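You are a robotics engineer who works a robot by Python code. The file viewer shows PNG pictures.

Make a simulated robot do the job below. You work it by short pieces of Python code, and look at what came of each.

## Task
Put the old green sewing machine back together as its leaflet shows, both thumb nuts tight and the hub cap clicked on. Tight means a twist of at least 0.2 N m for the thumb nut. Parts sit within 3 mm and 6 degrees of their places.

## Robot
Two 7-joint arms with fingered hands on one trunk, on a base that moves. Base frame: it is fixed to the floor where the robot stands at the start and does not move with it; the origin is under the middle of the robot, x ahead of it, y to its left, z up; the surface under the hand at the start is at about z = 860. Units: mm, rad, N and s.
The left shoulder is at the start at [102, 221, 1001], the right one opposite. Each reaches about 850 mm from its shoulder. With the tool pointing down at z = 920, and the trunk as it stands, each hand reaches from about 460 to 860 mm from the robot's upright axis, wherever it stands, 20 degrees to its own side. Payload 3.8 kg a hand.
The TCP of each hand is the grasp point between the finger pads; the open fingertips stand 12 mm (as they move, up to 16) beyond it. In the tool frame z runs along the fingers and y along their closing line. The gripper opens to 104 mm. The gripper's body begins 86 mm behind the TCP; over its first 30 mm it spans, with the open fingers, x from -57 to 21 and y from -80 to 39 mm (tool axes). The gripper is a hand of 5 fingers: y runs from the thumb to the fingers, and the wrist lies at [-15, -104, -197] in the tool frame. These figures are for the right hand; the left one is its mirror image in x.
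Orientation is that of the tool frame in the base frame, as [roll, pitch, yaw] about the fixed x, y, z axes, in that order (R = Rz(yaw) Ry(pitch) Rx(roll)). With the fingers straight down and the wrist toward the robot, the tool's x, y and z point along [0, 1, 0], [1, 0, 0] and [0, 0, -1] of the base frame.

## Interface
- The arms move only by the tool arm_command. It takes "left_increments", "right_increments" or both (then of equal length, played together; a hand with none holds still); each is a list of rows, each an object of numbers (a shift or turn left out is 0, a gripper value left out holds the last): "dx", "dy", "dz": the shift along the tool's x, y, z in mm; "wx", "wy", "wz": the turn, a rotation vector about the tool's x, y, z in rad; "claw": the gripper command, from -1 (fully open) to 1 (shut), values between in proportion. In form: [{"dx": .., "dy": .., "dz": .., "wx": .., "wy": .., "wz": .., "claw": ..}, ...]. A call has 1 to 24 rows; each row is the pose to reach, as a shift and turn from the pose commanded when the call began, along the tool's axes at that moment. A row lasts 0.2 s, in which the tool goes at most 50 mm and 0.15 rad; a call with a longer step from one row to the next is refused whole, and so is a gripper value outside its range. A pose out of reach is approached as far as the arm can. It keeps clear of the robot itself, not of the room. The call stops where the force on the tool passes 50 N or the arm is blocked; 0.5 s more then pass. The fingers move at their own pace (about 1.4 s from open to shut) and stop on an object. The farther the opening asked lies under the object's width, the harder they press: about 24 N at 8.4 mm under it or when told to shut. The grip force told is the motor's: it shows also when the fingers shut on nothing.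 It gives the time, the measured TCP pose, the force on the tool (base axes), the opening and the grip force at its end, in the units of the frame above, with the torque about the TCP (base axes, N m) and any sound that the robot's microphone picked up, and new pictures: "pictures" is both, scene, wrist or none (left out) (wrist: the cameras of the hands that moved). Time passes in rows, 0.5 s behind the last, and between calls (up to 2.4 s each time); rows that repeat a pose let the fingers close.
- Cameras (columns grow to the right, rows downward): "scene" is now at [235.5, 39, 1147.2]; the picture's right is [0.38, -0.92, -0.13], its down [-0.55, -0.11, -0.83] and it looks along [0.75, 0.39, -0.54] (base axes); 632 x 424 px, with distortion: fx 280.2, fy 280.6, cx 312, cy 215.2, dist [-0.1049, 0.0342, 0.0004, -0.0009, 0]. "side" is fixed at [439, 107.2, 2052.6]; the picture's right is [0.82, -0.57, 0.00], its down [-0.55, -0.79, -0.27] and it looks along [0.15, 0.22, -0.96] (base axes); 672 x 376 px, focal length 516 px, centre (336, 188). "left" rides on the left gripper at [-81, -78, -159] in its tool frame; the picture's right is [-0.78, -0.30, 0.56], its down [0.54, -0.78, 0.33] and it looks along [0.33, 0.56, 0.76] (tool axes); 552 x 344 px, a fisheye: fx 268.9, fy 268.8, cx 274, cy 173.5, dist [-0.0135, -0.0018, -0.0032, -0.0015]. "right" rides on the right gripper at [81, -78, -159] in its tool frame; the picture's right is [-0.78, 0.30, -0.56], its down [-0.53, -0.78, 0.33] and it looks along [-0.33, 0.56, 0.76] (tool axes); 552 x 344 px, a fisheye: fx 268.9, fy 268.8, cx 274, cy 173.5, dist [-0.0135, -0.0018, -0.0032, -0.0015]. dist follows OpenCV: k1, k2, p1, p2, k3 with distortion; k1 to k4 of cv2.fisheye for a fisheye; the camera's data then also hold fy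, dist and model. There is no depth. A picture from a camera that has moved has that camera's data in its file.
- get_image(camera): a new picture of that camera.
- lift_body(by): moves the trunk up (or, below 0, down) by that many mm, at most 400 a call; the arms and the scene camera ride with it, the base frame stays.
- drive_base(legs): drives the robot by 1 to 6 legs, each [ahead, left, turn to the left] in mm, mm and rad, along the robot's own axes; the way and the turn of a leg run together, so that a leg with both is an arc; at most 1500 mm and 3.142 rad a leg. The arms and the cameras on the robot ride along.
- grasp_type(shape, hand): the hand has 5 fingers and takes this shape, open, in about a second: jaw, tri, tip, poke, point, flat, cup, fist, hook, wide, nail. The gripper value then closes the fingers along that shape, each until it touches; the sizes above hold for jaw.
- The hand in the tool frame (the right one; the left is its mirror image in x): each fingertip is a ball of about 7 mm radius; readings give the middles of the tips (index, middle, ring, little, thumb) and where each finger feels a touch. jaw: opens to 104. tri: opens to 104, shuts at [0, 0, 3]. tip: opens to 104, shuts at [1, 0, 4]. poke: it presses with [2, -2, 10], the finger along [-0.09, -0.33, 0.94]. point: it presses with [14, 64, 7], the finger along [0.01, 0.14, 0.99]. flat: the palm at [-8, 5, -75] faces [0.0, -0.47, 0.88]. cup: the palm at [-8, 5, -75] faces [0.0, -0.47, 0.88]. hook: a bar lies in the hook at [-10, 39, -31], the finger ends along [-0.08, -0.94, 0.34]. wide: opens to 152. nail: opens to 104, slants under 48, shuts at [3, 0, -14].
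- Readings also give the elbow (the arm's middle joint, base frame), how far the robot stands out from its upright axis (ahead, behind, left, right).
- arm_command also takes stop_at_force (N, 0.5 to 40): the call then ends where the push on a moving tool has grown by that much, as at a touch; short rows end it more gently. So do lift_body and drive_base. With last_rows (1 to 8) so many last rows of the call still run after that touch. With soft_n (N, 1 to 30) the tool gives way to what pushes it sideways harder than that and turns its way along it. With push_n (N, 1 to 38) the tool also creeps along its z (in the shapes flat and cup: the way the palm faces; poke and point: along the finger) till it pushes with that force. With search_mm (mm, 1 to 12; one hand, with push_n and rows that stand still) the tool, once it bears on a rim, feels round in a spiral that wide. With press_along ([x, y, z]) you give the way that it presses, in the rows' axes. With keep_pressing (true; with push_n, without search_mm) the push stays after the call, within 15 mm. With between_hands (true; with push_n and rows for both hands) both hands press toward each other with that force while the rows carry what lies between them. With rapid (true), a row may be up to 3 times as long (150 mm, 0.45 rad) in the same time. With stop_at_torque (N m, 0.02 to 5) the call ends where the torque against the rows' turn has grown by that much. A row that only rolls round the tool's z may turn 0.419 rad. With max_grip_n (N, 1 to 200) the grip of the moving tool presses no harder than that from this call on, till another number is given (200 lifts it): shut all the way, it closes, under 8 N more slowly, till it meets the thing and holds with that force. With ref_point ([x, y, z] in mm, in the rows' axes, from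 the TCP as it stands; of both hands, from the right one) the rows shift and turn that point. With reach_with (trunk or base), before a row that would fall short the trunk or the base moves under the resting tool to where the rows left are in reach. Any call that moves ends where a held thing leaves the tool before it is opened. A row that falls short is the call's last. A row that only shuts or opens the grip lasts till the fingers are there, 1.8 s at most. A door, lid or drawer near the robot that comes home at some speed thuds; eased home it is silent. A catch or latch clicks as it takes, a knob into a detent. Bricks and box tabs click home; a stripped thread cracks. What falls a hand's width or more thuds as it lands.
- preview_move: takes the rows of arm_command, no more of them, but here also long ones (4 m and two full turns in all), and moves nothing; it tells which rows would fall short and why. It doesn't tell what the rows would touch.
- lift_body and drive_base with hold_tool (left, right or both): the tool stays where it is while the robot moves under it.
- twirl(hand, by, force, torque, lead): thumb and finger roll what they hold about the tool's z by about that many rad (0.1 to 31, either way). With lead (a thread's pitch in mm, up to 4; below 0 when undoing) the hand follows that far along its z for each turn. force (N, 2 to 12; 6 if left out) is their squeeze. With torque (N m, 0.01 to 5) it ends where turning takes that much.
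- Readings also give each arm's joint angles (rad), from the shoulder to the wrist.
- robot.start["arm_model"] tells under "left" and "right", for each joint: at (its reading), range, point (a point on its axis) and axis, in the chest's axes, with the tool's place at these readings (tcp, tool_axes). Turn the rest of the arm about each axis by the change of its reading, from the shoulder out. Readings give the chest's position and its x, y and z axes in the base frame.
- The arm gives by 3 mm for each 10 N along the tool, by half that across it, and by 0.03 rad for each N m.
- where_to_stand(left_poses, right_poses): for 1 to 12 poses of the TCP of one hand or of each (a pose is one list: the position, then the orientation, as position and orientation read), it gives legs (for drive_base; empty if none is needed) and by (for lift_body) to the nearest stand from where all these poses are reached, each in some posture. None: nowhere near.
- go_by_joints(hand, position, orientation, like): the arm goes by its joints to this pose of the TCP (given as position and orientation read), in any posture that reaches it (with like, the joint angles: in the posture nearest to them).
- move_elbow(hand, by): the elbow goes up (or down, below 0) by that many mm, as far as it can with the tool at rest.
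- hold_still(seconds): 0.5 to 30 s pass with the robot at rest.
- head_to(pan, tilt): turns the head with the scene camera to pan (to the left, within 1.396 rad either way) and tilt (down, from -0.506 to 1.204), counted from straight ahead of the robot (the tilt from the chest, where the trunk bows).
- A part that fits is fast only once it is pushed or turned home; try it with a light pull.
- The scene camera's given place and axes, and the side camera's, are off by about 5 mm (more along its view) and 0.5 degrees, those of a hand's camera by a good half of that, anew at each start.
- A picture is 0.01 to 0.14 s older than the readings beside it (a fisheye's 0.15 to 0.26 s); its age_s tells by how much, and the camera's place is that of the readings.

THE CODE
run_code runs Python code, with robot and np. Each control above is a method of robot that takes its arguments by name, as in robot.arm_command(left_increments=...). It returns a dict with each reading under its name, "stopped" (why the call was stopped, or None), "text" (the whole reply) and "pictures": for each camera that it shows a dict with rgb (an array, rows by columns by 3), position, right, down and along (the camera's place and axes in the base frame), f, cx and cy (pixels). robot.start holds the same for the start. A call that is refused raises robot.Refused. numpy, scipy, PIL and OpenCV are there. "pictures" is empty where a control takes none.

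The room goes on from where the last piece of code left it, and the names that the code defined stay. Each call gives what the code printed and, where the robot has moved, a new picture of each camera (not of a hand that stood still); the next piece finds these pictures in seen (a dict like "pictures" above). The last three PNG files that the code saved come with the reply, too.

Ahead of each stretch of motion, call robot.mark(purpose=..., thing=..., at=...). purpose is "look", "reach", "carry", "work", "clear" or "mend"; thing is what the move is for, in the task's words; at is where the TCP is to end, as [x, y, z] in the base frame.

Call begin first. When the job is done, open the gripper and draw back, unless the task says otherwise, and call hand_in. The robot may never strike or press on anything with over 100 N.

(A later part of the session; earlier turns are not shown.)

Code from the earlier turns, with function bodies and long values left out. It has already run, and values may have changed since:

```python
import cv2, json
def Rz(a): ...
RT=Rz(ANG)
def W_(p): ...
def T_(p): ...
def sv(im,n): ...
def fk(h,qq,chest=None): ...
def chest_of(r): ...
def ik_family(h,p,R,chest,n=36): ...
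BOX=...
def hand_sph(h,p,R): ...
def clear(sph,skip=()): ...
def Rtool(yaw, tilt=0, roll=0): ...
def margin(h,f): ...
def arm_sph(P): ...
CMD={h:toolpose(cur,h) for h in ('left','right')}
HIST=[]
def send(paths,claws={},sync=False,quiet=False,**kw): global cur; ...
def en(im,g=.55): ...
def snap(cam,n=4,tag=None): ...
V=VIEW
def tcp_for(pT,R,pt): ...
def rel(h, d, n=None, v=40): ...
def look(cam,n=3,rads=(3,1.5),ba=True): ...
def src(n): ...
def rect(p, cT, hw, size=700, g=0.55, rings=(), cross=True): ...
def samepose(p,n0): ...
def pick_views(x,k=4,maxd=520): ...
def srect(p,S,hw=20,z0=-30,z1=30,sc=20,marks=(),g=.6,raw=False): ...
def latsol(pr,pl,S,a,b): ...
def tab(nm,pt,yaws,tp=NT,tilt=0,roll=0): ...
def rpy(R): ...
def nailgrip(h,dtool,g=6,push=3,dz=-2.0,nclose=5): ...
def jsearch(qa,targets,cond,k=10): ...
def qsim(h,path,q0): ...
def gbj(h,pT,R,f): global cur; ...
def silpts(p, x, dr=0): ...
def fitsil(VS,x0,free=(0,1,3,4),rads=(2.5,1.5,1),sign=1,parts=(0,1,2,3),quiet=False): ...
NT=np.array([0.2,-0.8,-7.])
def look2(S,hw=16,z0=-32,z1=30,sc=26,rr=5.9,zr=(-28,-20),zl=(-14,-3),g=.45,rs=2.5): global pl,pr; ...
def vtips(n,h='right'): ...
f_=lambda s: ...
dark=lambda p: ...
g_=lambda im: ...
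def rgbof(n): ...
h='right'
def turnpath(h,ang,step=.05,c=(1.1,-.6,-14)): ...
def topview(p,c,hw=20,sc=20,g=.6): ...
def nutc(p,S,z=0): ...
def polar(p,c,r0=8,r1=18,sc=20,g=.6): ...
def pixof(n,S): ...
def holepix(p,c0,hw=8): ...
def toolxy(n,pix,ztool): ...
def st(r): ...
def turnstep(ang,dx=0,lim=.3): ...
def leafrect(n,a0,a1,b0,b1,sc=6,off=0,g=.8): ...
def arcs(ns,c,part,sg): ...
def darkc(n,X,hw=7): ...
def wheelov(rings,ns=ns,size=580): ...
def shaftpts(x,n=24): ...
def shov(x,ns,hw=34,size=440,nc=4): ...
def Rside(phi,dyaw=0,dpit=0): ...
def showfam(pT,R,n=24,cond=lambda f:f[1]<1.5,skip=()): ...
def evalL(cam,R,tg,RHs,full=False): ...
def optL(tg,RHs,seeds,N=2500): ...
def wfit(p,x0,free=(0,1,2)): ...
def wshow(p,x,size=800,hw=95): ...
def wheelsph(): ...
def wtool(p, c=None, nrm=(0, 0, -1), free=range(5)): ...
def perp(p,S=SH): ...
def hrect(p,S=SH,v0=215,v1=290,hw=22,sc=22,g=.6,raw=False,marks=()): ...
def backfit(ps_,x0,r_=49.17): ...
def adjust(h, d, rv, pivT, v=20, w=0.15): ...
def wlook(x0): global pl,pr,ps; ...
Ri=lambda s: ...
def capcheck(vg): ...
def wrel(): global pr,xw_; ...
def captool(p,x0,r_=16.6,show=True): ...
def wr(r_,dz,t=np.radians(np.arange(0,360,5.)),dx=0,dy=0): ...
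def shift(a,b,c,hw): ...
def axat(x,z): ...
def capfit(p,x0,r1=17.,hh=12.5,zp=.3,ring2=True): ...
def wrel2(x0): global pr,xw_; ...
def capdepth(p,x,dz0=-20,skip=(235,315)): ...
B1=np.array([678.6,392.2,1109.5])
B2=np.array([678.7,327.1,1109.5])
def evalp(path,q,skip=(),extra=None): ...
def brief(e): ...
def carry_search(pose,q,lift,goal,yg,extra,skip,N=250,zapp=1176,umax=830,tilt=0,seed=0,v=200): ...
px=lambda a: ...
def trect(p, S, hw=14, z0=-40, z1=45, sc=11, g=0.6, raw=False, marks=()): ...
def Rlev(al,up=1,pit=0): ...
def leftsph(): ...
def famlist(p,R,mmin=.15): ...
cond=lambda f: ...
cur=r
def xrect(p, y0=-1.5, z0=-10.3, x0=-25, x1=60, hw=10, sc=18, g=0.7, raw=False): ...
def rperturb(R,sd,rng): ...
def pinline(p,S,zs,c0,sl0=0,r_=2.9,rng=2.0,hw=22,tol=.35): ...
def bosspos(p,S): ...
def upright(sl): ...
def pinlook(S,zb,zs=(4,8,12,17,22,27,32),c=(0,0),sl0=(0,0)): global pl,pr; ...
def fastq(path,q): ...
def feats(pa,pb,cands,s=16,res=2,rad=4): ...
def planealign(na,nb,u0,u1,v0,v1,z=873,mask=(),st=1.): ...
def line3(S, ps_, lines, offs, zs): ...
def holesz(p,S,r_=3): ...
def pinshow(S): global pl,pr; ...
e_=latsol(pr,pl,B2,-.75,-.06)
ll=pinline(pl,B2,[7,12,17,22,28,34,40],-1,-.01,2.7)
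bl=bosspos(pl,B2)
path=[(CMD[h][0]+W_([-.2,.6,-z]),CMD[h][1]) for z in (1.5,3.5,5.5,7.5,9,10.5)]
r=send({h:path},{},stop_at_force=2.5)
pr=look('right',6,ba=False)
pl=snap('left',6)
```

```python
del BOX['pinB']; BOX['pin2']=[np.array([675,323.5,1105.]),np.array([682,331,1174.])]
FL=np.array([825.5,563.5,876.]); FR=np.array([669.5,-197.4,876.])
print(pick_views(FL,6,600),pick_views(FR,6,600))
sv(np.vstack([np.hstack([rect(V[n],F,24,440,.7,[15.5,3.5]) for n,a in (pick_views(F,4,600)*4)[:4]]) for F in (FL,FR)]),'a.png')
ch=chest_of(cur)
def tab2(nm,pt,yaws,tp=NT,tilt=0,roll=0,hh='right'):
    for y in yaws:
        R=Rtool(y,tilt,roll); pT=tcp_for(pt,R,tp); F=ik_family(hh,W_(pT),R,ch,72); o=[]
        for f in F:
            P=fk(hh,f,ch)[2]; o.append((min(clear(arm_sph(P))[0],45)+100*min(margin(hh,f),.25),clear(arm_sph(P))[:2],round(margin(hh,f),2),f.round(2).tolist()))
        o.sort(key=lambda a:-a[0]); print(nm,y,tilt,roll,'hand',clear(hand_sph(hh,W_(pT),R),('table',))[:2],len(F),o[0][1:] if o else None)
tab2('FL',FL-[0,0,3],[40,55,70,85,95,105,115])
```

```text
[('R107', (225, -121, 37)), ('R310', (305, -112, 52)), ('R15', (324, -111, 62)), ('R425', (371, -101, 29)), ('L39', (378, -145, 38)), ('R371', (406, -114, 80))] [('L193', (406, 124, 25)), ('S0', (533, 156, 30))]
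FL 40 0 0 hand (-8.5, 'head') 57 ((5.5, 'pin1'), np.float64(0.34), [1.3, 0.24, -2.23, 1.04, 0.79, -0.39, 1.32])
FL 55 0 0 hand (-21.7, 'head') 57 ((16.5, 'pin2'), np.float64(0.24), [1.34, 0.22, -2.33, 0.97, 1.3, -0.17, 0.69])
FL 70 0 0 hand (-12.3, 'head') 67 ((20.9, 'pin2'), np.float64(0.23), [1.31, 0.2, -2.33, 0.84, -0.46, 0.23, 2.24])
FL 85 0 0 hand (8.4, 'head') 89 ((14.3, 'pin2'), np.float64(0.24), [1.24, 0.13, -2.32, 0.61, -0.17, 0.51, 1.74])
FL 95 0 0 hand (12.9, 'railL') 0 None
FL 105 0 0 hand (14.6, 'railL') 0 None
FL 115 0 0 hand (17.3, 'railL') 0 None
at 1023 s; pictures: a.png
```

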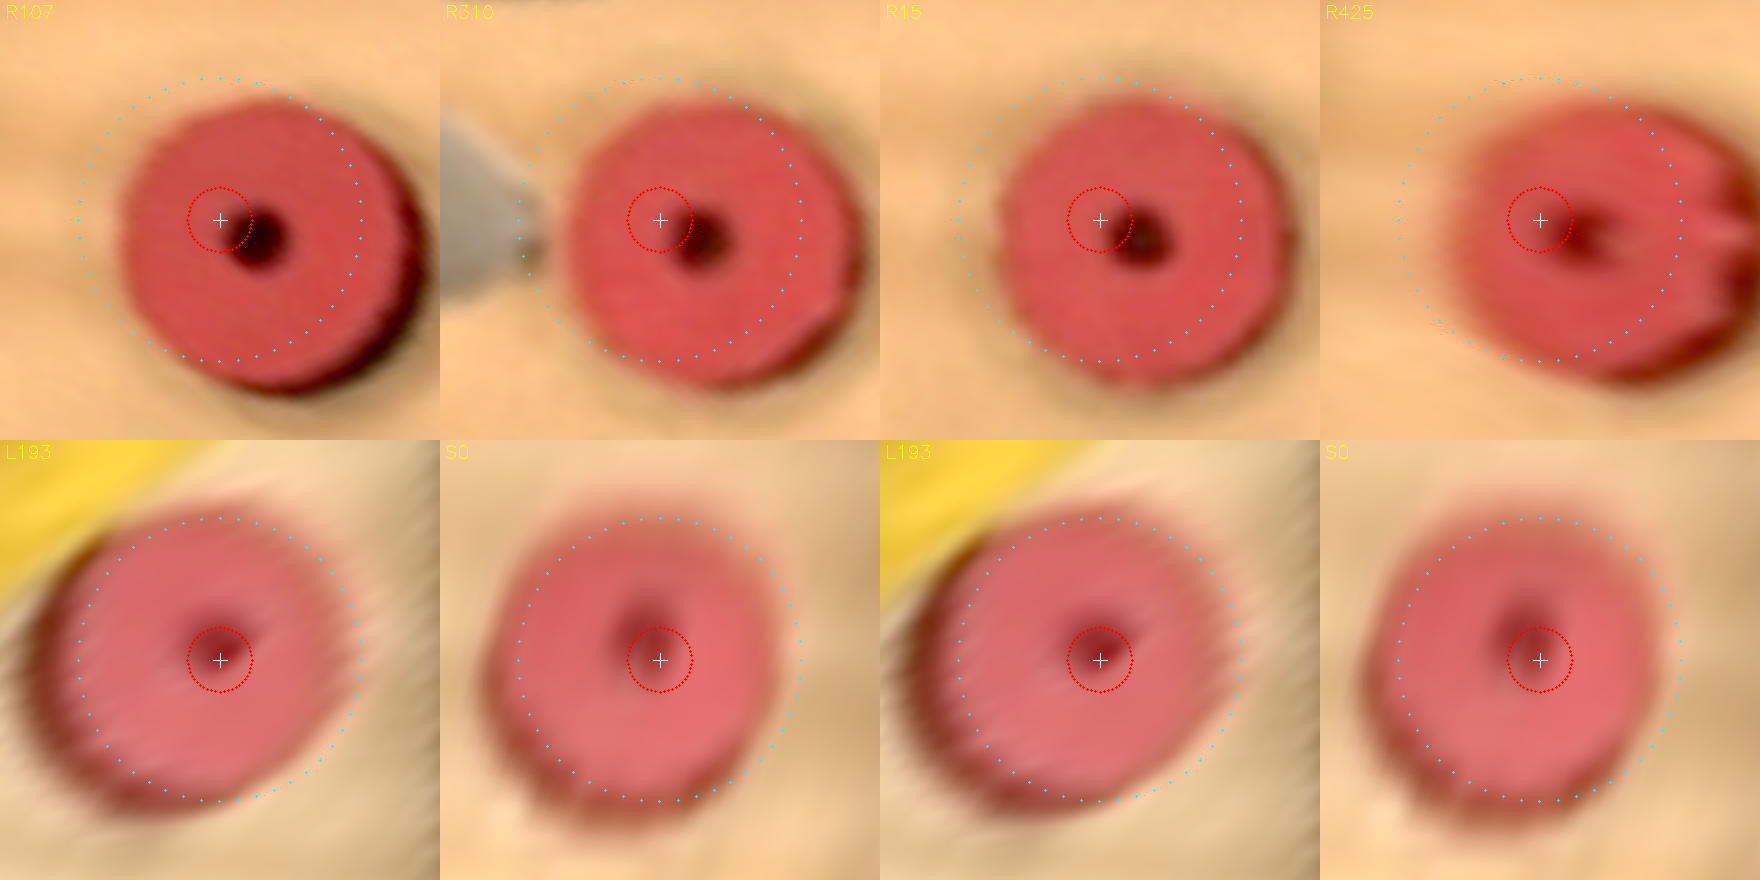

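```python
last=None
for x_ in HIST:
    b=x_['robot x, y, heading']; k=(round(b[0]/15),round(b[1]/15),round(b[2]*20),round(x_['chest position'][2]/30))
    if k!=last: print('%.0f'%x_['clock'],T_([b[0],b[1],0]).round()[:2],round(np.degrees(b[2]-np.arctan2(RT[1,0],RT[0,0])),1),'chest',T_(x_['chest position']).round(),x_['stands out'])
    last=k
big=lambda p,g=.55:en(cv2.resize(np.clip(p['rgb'],0,255).astype(np.uint8),None,fx=3,fy=3,interpolation=cv2.INTER_CUBIC),g)
sv(big(V['R511']),'a.png'); sv(big(V['R539']),'b.png'); sv(en(cv2.resize(np.clip(snap('side',4)['rgb'],0,255).astype(np.uint8),None,fx=2.6,fy=2.6,interpolation=cv2.INTER_CUBIC),.6),'c.png')
```

```text
17 [279. 350.] 19.9 chest [ 252.  344. 1349.] [532.0, 356.0, 536.0, 520.0]
188 [279. 350.] 19.9 chest [ 251.  343. 1384.] [433.0, 356.0, 576.0, 373.0]
264 [279. 350.] 19.9 chest [ 254.  343. 1325.] [397.0, 356.0, 339.0, 609.0]
288 [279. 350.] 19.9 chest [ 252.  342. 1383.] [397.0, 356.0, 339.0, 609.0]
363 [ -0. 249.] 20.0 chest [ -31.  240. 1382.] [431.0, 361.0, 579.0, 490.0]
374 [ -0. 249.] 20.0 chest [ 83. 282. 954.] [433.0, 361.0, 566.0, 479.0]
423 [ -0. 249.] 20.0 chest [ -30.  240. 1383.] [426.0, 361.0, 541.0, 463.0]
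434 [282. 406.] 22.7 chest [ 258.  395. 1381.] [419.0, 358.0, 574.0, 402.0]
view D553
at 1023 s; pictures: a.png, b.png, c.png
```

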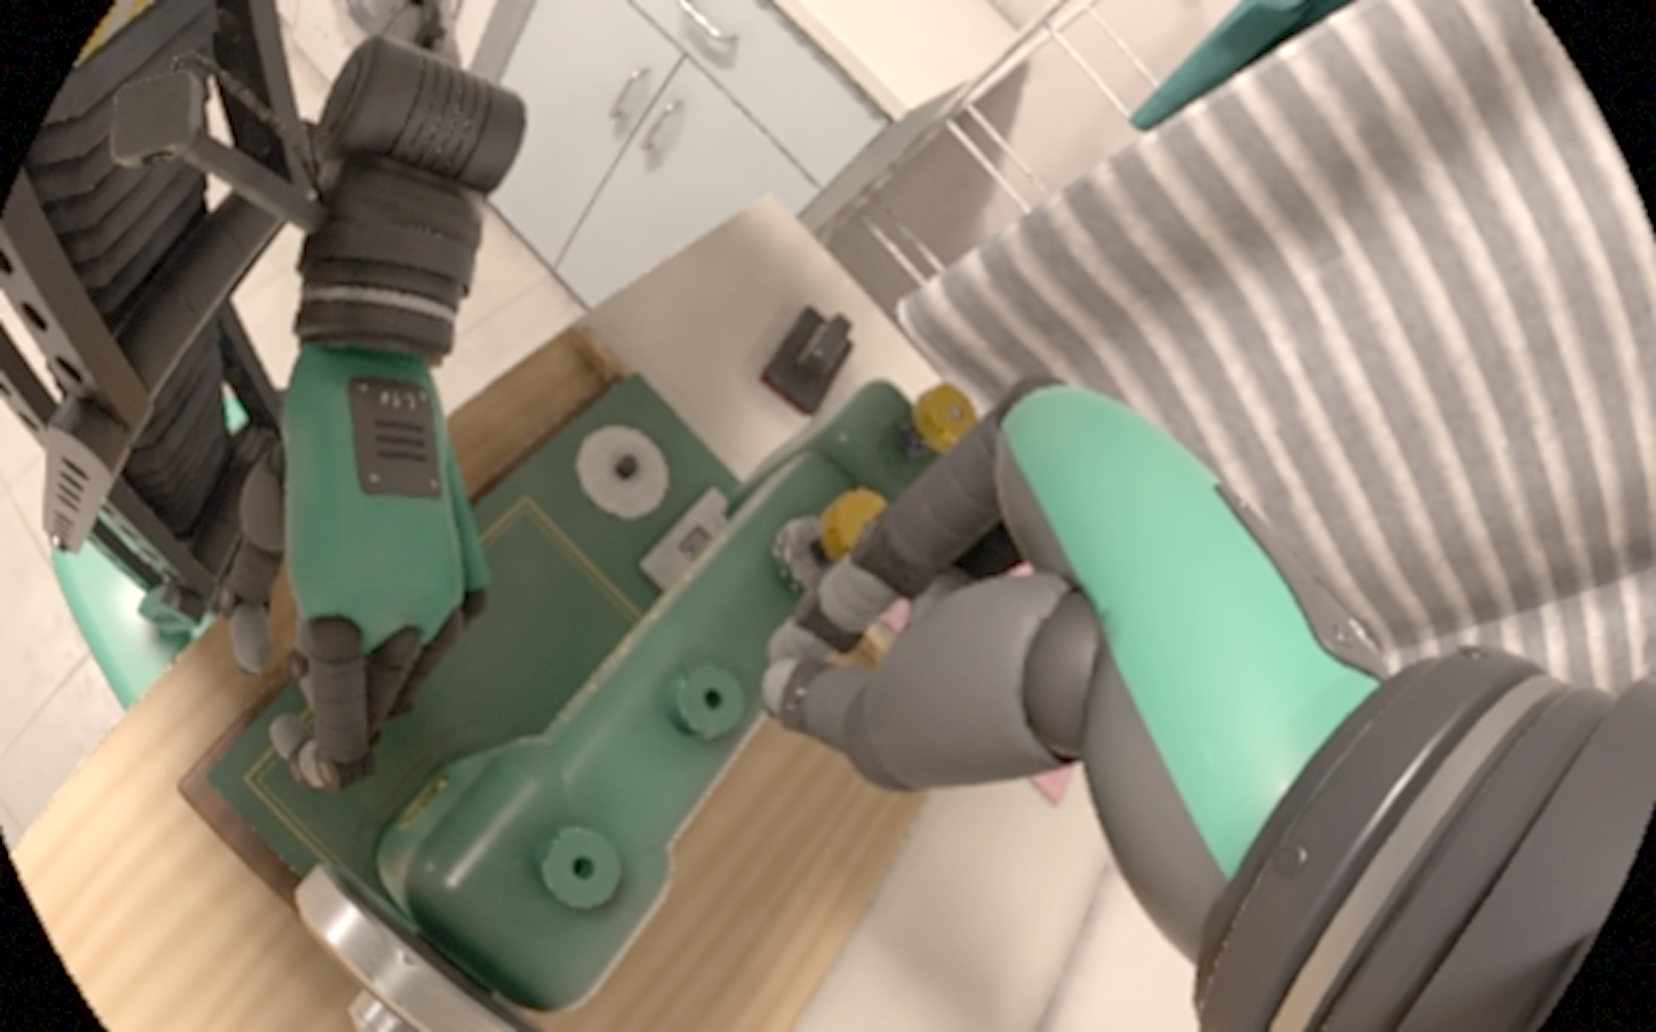

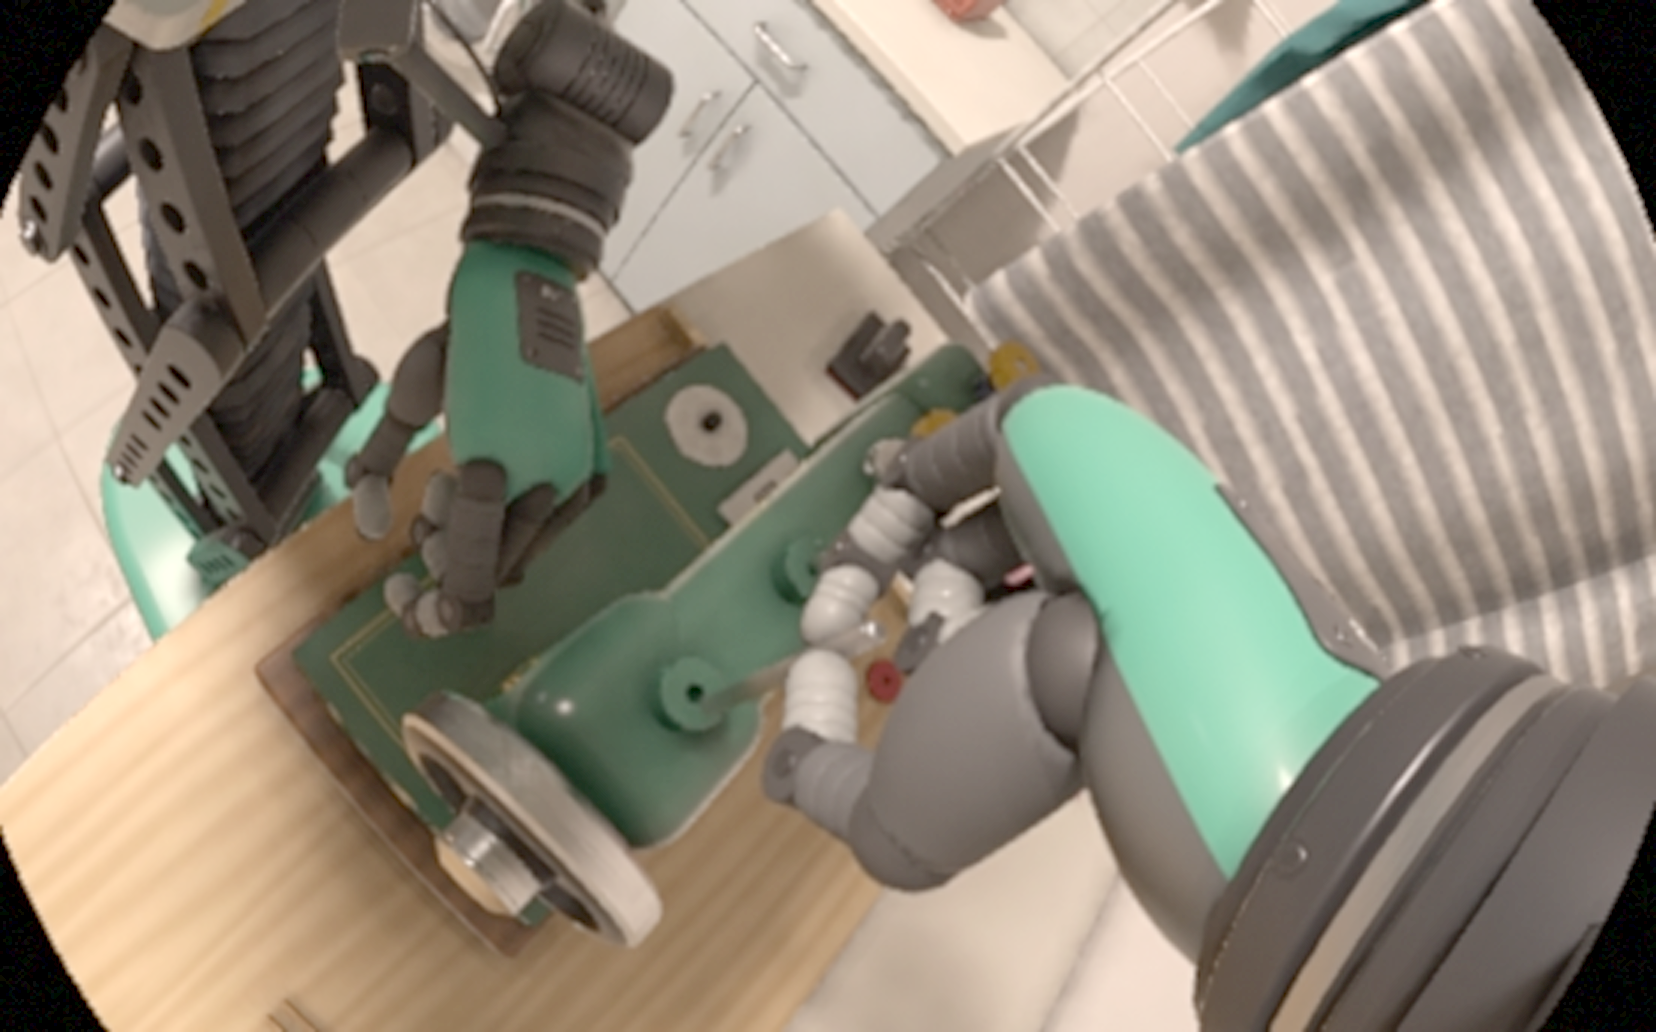

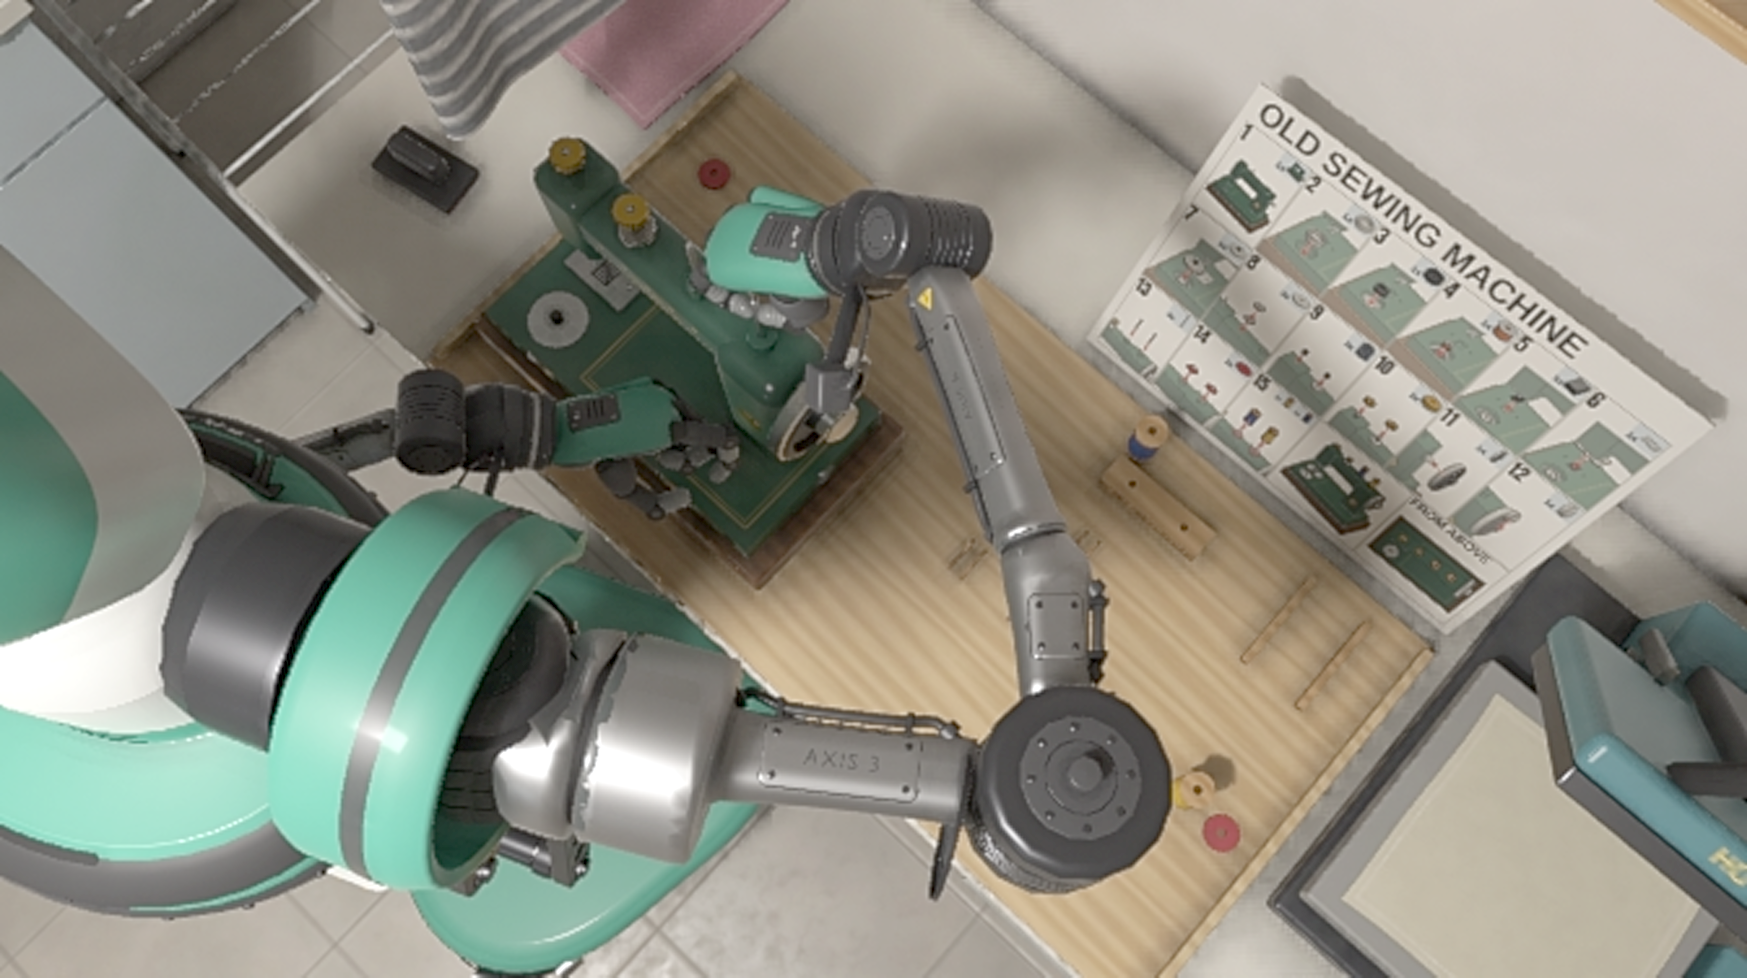

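```python
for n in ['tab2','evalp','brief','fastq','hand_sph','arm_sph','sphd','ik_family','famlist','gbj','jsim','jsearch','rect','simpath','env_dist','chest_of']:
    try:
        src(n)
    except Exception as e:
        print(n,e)
ps=look('scene',ba=False); pd=snap('side')
from PIL import Image
Image.fromarray(np.clip(ps['rgb'],0,255).astype(np.uint8)).resize((1264,848),Image.LANCZOS).save('s.png')
Image.fromarray(np.clip(pd['rgb'],0,255).astype(np.uint8)).resize((1344,752),Image.LANCZOS).save('d.png')
```

```text
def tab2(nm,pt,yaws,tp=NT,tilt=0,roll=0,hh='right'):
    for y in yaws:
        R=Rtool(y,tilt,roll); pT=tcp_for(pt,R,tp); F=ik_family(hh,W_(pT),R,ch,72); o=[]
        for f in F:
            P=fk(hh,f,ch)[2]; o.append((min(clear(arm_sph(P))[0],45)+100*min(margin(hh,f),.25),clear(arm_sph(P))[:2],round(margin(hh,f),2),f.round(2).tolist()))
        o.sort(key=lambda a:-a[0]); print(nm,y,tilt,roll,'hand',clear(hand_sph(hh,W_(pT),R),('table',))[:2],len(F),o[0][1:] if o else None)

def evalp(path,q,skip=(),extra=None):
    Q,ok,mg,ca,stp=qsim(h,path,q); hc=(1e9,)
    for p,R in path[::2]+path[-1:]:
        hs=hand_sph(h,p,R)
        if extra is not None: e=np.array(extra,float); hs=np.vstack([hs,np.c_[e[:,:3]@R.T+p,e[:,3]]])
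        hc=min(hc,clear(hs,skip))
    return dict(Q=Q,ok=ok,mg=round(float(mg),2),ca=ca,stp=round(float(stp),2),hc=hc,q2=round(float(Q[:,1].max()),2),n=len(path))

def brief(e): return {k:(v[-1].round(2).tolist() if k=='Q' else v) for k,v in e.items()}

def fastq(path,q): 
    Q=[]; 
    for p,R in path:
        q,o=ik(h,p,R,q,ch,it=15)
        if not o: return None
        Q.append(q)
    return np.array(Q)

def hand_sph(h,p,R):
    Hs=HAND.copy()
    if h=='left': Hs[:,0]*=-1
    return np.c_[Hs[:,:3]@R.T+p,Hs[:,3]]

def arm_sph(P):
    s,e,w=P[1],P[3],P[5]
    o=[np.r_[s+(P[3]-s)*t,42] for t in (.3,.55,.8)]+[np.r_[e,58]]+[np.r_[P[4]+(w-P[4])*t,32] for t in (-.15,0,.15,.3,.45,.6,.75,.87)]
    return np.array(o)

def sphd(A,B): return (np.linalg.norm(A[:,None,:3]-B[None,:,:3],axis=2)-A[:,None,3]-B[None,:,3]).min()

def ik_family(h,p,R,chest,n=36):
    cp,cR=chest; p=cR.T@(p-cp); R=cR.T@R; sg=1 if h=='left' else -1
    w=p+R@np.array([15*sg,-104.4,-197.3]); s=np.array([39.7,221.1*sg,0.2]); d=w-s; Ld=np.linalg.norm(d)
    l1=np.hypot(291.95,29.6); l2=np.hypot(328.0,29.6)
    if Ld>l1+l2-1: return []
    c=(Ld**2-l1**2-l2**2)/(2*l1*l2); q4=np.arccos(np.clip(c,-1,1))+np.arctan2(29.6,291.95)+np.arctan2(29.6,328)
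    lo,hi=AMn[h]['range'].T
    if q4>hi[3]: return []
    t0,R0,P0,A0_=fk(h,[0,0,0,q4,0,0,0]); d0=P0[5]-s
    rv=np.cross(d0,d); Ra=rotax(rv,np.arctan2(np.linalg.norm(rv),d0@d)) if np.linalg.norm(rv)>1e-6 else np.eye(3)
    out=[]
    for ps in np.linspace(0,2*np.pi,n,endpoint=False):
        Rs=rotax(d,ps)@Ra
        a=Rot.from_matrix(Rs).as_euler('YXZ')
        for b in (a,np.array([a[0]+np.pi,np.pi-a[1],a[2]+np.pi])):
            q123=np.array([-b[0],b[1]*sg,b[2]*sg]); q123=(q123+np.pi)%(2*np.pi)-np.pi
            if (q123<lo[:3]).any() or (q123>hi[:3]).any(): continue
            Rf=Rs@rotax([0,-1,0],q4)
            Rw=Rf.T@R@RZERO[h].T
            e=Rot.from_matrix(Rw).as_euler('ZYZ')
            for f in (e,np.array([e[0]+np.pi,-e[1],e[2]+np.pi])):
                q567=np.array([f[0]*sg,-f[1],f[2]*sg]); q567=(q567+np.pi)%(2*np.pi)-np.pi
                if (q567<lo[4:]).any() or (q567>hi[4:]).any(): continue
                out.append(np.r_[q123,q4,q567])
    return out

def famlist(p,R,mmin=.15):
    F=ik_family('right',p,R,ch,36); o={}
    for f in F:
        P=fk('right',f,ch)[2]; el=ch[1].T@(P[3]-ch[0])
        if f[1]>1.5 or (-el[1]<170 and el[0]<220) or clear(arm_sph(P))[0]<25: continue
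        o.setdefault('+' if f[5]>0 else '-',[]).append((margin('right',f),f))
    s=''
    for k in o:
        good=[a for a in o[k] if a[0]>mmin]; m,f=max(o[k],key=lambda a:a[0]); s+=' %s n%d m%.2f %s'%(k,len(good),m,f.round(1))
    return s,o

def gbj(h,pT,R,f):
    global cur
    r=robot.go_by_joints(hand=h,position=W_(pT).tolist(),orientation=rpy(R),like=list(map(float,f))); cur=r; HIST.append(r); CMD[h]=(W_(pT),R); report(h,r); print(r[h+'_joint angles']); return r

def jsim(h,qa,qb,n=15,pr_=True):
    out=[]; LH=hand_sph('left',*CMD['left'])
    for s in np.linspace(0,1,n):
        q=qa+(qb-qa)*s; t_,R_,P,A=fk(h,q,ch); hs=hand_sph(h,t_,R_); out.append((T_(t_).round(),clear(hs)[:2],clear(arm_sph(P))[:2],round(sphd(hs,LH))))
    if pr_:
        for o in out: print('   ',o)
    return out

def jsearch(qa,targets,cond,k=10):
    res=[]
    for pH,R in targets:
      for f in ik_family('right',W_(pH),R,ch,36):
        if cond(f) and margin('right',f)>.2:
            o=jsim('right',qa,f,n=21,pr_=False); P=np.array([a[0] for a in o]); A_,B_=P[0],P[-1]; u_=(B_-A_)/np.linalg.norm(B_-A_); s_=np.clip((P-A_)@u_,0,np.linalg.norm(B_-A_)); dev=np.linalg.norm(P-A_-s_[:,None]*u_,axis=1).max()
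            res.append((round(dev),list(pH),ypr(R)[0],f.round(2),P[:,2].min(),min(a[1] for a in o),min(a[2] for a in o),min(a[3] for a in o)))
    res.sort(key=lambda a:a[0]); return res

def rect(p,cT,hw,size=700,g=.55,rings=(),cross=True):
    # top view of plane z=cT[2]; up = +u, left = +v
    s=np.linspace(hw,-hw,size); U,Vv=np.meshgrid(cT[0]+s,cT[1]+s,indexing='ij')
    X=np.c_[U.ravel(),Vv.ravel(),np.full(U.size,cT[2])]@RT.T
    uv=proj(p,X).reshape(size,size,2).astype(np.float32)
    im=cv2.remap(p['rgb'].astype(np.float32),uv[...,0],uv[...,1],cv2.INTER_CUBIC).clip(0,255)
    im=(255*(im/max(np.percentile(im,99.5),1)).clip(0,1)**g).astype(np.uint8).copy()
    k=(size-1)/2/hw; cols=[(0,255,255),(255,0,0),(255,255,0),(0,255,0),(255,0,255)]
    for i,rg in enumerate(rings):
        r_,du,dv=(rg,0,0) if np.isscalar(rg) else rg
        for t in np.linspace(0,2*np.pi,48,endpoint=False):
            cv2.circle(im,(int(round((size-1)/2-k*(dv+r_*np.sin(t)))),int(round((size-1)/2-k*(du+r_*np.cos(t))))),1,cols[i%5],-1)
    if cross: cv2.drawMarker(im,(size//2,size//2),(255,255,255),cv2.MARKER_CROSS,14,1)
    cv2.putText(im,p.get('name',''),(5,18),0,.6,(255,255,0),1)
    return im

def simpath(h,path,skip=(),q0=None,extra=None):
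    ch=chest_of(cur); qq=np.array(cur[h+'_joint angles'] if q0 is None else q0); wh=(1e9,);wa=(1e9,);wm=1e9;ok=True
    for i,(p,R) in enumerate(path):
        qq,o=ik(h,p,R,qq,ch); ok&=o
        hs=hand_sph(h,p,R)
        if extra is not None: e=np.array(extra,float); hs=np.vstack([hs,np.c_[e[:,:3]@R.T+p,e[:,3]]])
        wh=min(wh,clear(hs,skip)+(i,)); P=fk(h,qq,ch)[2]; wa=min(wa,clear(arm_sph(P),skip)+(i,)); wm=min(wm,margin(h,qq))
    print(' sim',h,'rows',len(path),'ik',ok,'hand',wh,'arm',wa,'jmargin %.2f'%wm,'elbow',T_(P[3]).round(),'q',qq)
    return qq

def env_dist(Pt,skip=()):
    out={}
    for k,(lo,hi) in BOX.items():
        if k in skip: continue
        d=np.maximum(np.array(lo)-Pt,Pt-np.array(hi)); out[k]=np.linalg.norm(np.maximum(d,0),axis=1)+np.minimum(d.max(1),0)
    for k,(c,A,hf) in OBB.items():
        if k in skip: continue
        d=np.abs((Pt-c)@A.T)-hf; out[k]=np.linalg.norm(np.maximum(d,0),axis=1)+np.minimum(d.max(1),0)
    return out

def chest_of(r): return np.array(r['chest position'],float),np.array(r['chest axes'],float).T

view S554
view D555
at 1023 s; pictures: s.png, d.png
```

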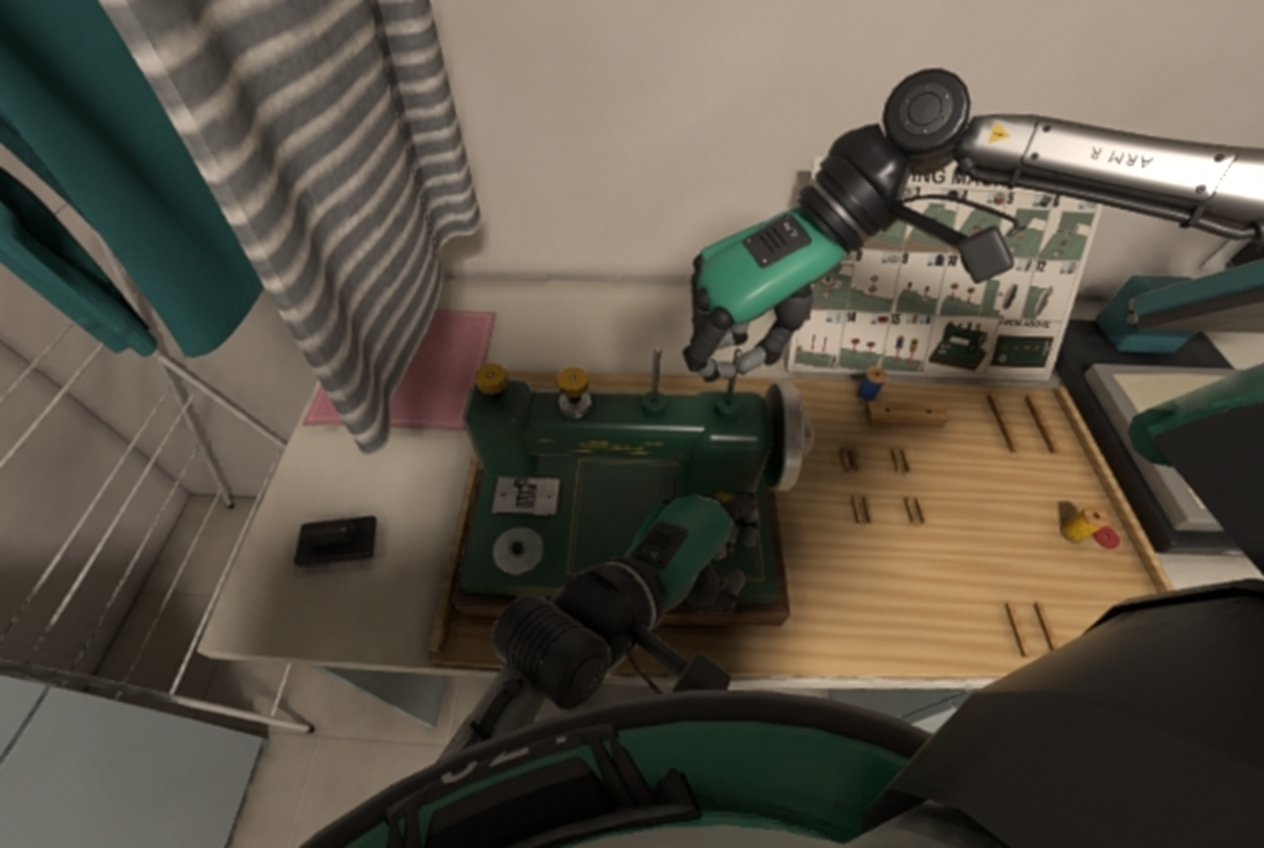

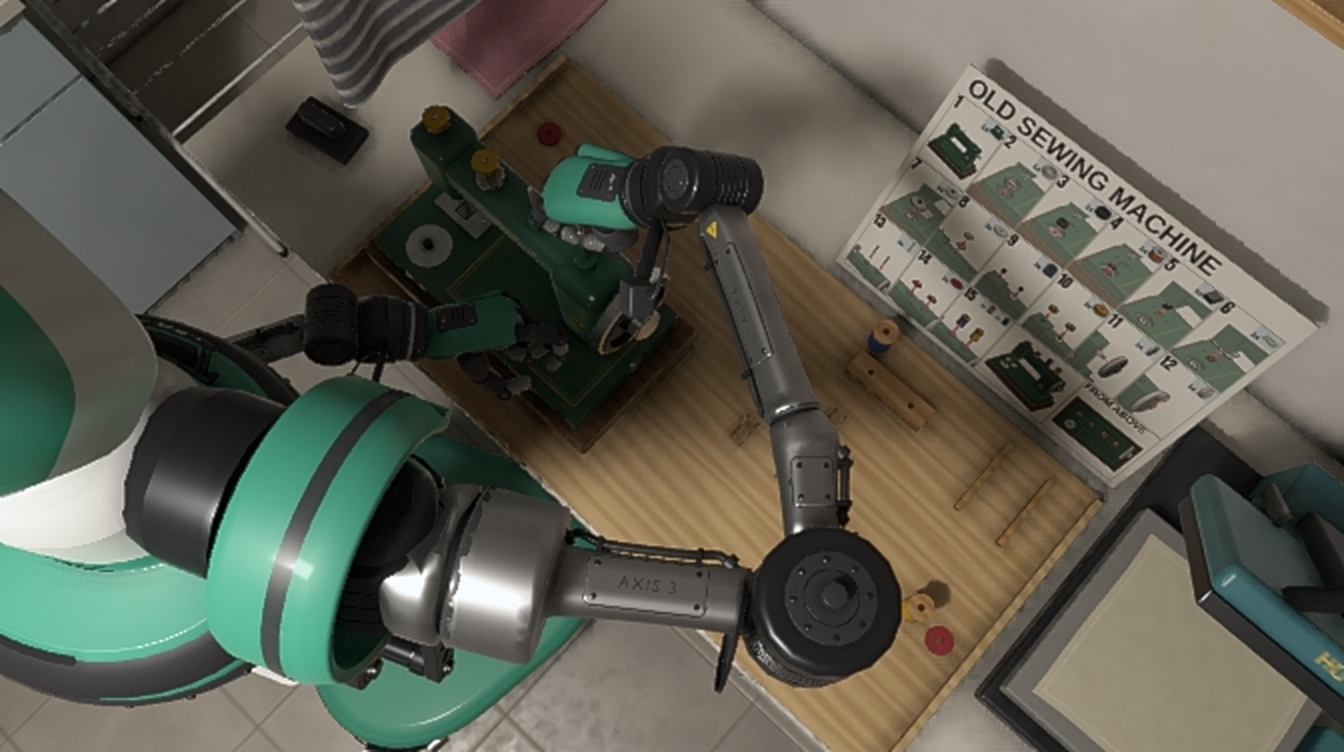

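```python
ch0=chest_of(cur); b0=np.array(cur['robot x, y, heading'],float); th_tray=np.arctan2(RT[1,0],RT[0,0])
def chest_at(u,v,th,dz=0):
    pb=W_([u,v,0]); Q=Rz(np.radians(th)+th_tray-b0[2])
    return pb+Q@(ch0[0]-[b0[0],b0[1],0])+[0,0,dz],Q@ch0[1]
print(T_([b0[0],b0[1],0]),np.degrees(b0[2]-th_tray))
def bestfam(pT,R,c,n=36,cond=None):
    o=[]
    for f in ik_family('right',W_(pT),R,c,n):
        if f[1]>1.5 or (cond and not cond(f)): continue
        P=fk('right',f,c)[2]; el=c[1].T@(P[3]-c[0])
        if (-el[1]<170 and el[0]<220): continue
        ca=clear(arm_sph(P)); o.append((min(ca[0],45)+100*min(margin('right',f),.3),ca[:2],round(margin('right',f),2),f.round(2).tolist(),T_(P[3]).round()))
    o.sort(key=lambda a:-a[0]); return o
FL=np.array([823.5,559.3,878.]); FR=np.array([669.5,-197.4,878.])
for y in (80,90,100,110,120,130): 
    R=Rtool(y); print(y,clear(hand_sph('right',W_(tcp_for(FL,R,NT)),R),('table',)))
for (u,v,th,dz) in [(282,406,40,0),(282,406,50,0),(282,406,60,0),(282,340,50,0),(282,340,60,0),(320,406,30,0),(320,406,45,0),(320,340,45,0),(282,406,50,-80),(282,340,60,-80)]:
    c=chest_at(u,v,th,dz); print('base',u,v,th,dz,'shoulder',T_(c[0]+c[1]@[39.7,-221.1,0]).round())
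    for y in (90,100,110):
        R=Rtool(y); o=bestfam(tcp_for(FL,R,NT),R,c); print('   ',y,len(o),o[0][1:] if o else None)
```

```text
[282.2  405.95   0.  ] 22.660480797424057
80 (-1.0, 'head', 25)
90 (12.8, 'arm', 25)
100 (20.1, 'railL', 15)
110 (22.3, 'railL', 15)
120 (25.4, 'railL', 15)
130 (29.5, 'railL', 15)
base 282 406 40 0 shoulder [ 432.  241. 1377.]
    90 41 ((69.9, 'pin2'), np.float64(0.35), [1.26, 0.72, -2.08, 1.14, 2.52, -0.33, -1.19], array([ 712.,  248., 1290.]))
    100 52 ((71.2, 'pin2'), np.float64(0.49), [1.24, 0.68, -2.07, 1.03, -0.48, 0.49, 1.68], array([ 710.,  260., 1285.]))
    110 52 ((66.7, 'pin2'), np.float64(0.31), [1.3, 0.57, -2.26, 0.9, -0.19, 0.65, 1.39], array([ 708.,  289., 1291.]))
base 282 406 50 0 shoulder [ 458.  269. 1377.]
    90 49 ((88.1, 'pillar'), np.float64(0.34), [1.33, 0.96, -2.23, 1.33, -0.38, 0.2, 1.77], array([ 745.,  259., 1315.]))
    100 51 ((98.1, 'pillar'), np.float64(0.35), [1.32, 0.92, -2.21, 1.24, -0.28, 0.37, 1.55], array([ 744.,  268., 1311.]))
    110 51 ((93.5, 'pin2'), np.float64(0.37), [1.3, 0.88, -2.2, 1.14, -0.27, 0.53, 1.41], array([ 743.,  280., 1306.]))
base 282 406 60 0 shoulder [ 479.  302. 1377.]
    90 52 ((92.6, 'pillar'), np.float64(0.49), [1.19, 1.24, -2.07, 1.48, -0.56, 0.15, 1.87], array([ 764.,  257., 1320.]))
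    100 51 ((105.0, 'pillar'), np.float64(0.5), [1.19, 1.21, -2.07, 1.4, -0.39, 0.3, 1.58], array([ 764.,  265., 1318.]))
    110 52 ((111.1, 'pin2'), np.float64(0.5), [1.19, 1.18, -2.06, 1.32, -0.37, 0.46, 1.43], array([ 765.,  276., 1314.]))
base 282 340 50 0 shoulder [ 458.  203. 1377.]
    90 52 ((82.5, 'pillar'), np.float64(0.33), [1.27, 0.79, -2.12, 1.16, 2.53, -0.25, -1.08], array([ 738.,  241., 1297.]))
    100 53 ((90.0, 'pin2'), np.float64(0.45), [1.26, 0.75, -2.11, 1.06, -0.41, 0.41, 1.73], array([ 735.,  251., 1292.]))
    110 52 ((76.5, 'pin2'), np.float64(0.46), [1.24, 0.7, -2.1, 0.93, -0.35, 0.59, 1.53], array([ 730.,  265., 1285.]))
base 282 340 60 0 shoulder [ 479.  236. 1377.]
    90 49 ((90.0, 'pillar'), np.float64(0.58), [1.17, 1.08, -1.98, 1.34, 2.24, -0.19, -0.87], array([ 763.,  237., 1303.]))
    100 51 ((101.0, 'pillar'), np.float64(0.58), [1.17, 1.05, -1.99, 1.26, -0.56, 0.33, 1.81], array([ 762.,  246., 1300.]))
    110 50 ((109.5, 'pin2'), np.float64(0.31), [1.32, 0.95, -2.25, 1.16, -0.14, 0.46, 1.4], array([ 763.,  276., 1313.]))
base 320 406 30 0 shoulder [ 439.  217. 1377.]
    90 32 ((73.6, 'pin2'), np.float64(0.34), [1.3, 0.49, -2.17, 1.11, 2.53, -0.32, -1.15], array([ 718.,  244., 1290.]))
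    100 36 ((74.4, 'pin2'), np.float64(0.41), [1.28, 0.45, -2.16, 0.99, -0.47, 0.48, 1.71], array([ 714.,  255., 1284.]))
    110 42 ((59.6, 'pin2'), np.float64(0.43), [1.26, 0.39, -2.14, 0.86, -0.42, 0.66, 1.52], array([ 709.,  271., 1276.]))
base 320 406 45 0 shoulder [ 484.  254. 1377.]
    90 35 ((91.7, 'pillar'), np.float64(0.41), [1.3, 0.89, -2.16, 1.4, 2.23, -0.17, -0.87], array([ 768.,  240., 1307.]))
    100 38 ((103.5, 'pillar'), np.float64(0.42), [1.29, 0.86, -2.15, 1.32, -0.57, 0.31, 1.8], array([ 768.,  248., 1304.]))
    110 44 ((107.3, 'pin2'), np.float64(0.43), [1.28, 0.82, -2.13, 1.23, -0.48, 0.47, 1.58], array([ 767.,  259., 1300.]))
base 320 340 45 0 shoulder [ 484.  188. 1377.]
    90 36 ((87.1, 'wheel'), np.float64(0.51), [1.25, 0.71, -2.06, 1.23, 2.1, -0.23, -0.7], array([ 761.,  224., 1289.]))
    100 40 ((102.0, 'pillar'), np.float64(0.31), [1.35, 0.62, -2.26, 1.13, -0.31, 0.32, 1.72], array([ 761.,  250., 1303.]))
    110 46 ((98.7, 'pin2'), np.float64(0.32), [1.32, 0.58, -2.24, 1.02, -0.26, 0.49, 1.54], array([ 756.,  260., 1296.]))
base 282 406 50 -80 shoulder [ 458.  269. 1297.]
    90 39 ((66.7, 'wheel'), np.float64(0.49), [1.43, 1.16, -2.08, 1.57, 1.98, -0.34, -0.65], array([ 743.,  208., 1264.]))
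    100 44 ((74.3, 'wheel'), np.float64(0.5), [1.43, 1.12, -2.07, 1.48, 2.27, -0.45, -1.06], array([ 745.,  218., 1262.]))
    110 50 ((81.6, 'wheel'), np.float64(0.45), [1.42, 1.08, -2.05, 1.4, 2.41, -0.59, -1.33], array([ 747.,  230., 1259.]))
base 282 340 60 -80 shoulder [ 479.  236. 1297.]
    90 44 ((81.7, 'wheel'), np.float64(0.4), [1.5, 1.22, -2.17, 1.58, 1.87, -0.28, -0.45], array([ 770.,  206., 1272.]))
    100 53 ((89.0, 'wheel'), np.float64(0.41), [1.49, 1.2, -2.16, 1.5, 2.27, -0.38, -0.97], array([ 771.,  214., 1270.]))
    110 53 ((96.6, 'wheel'), np.float64(0.4), [1.47, 1.16, -2.14, 1.41, 2.46, -0.51, -1.28], array([ 771.,  225., 1267.]))
at 1023 s; pictures: none, as the robot has not moved
```

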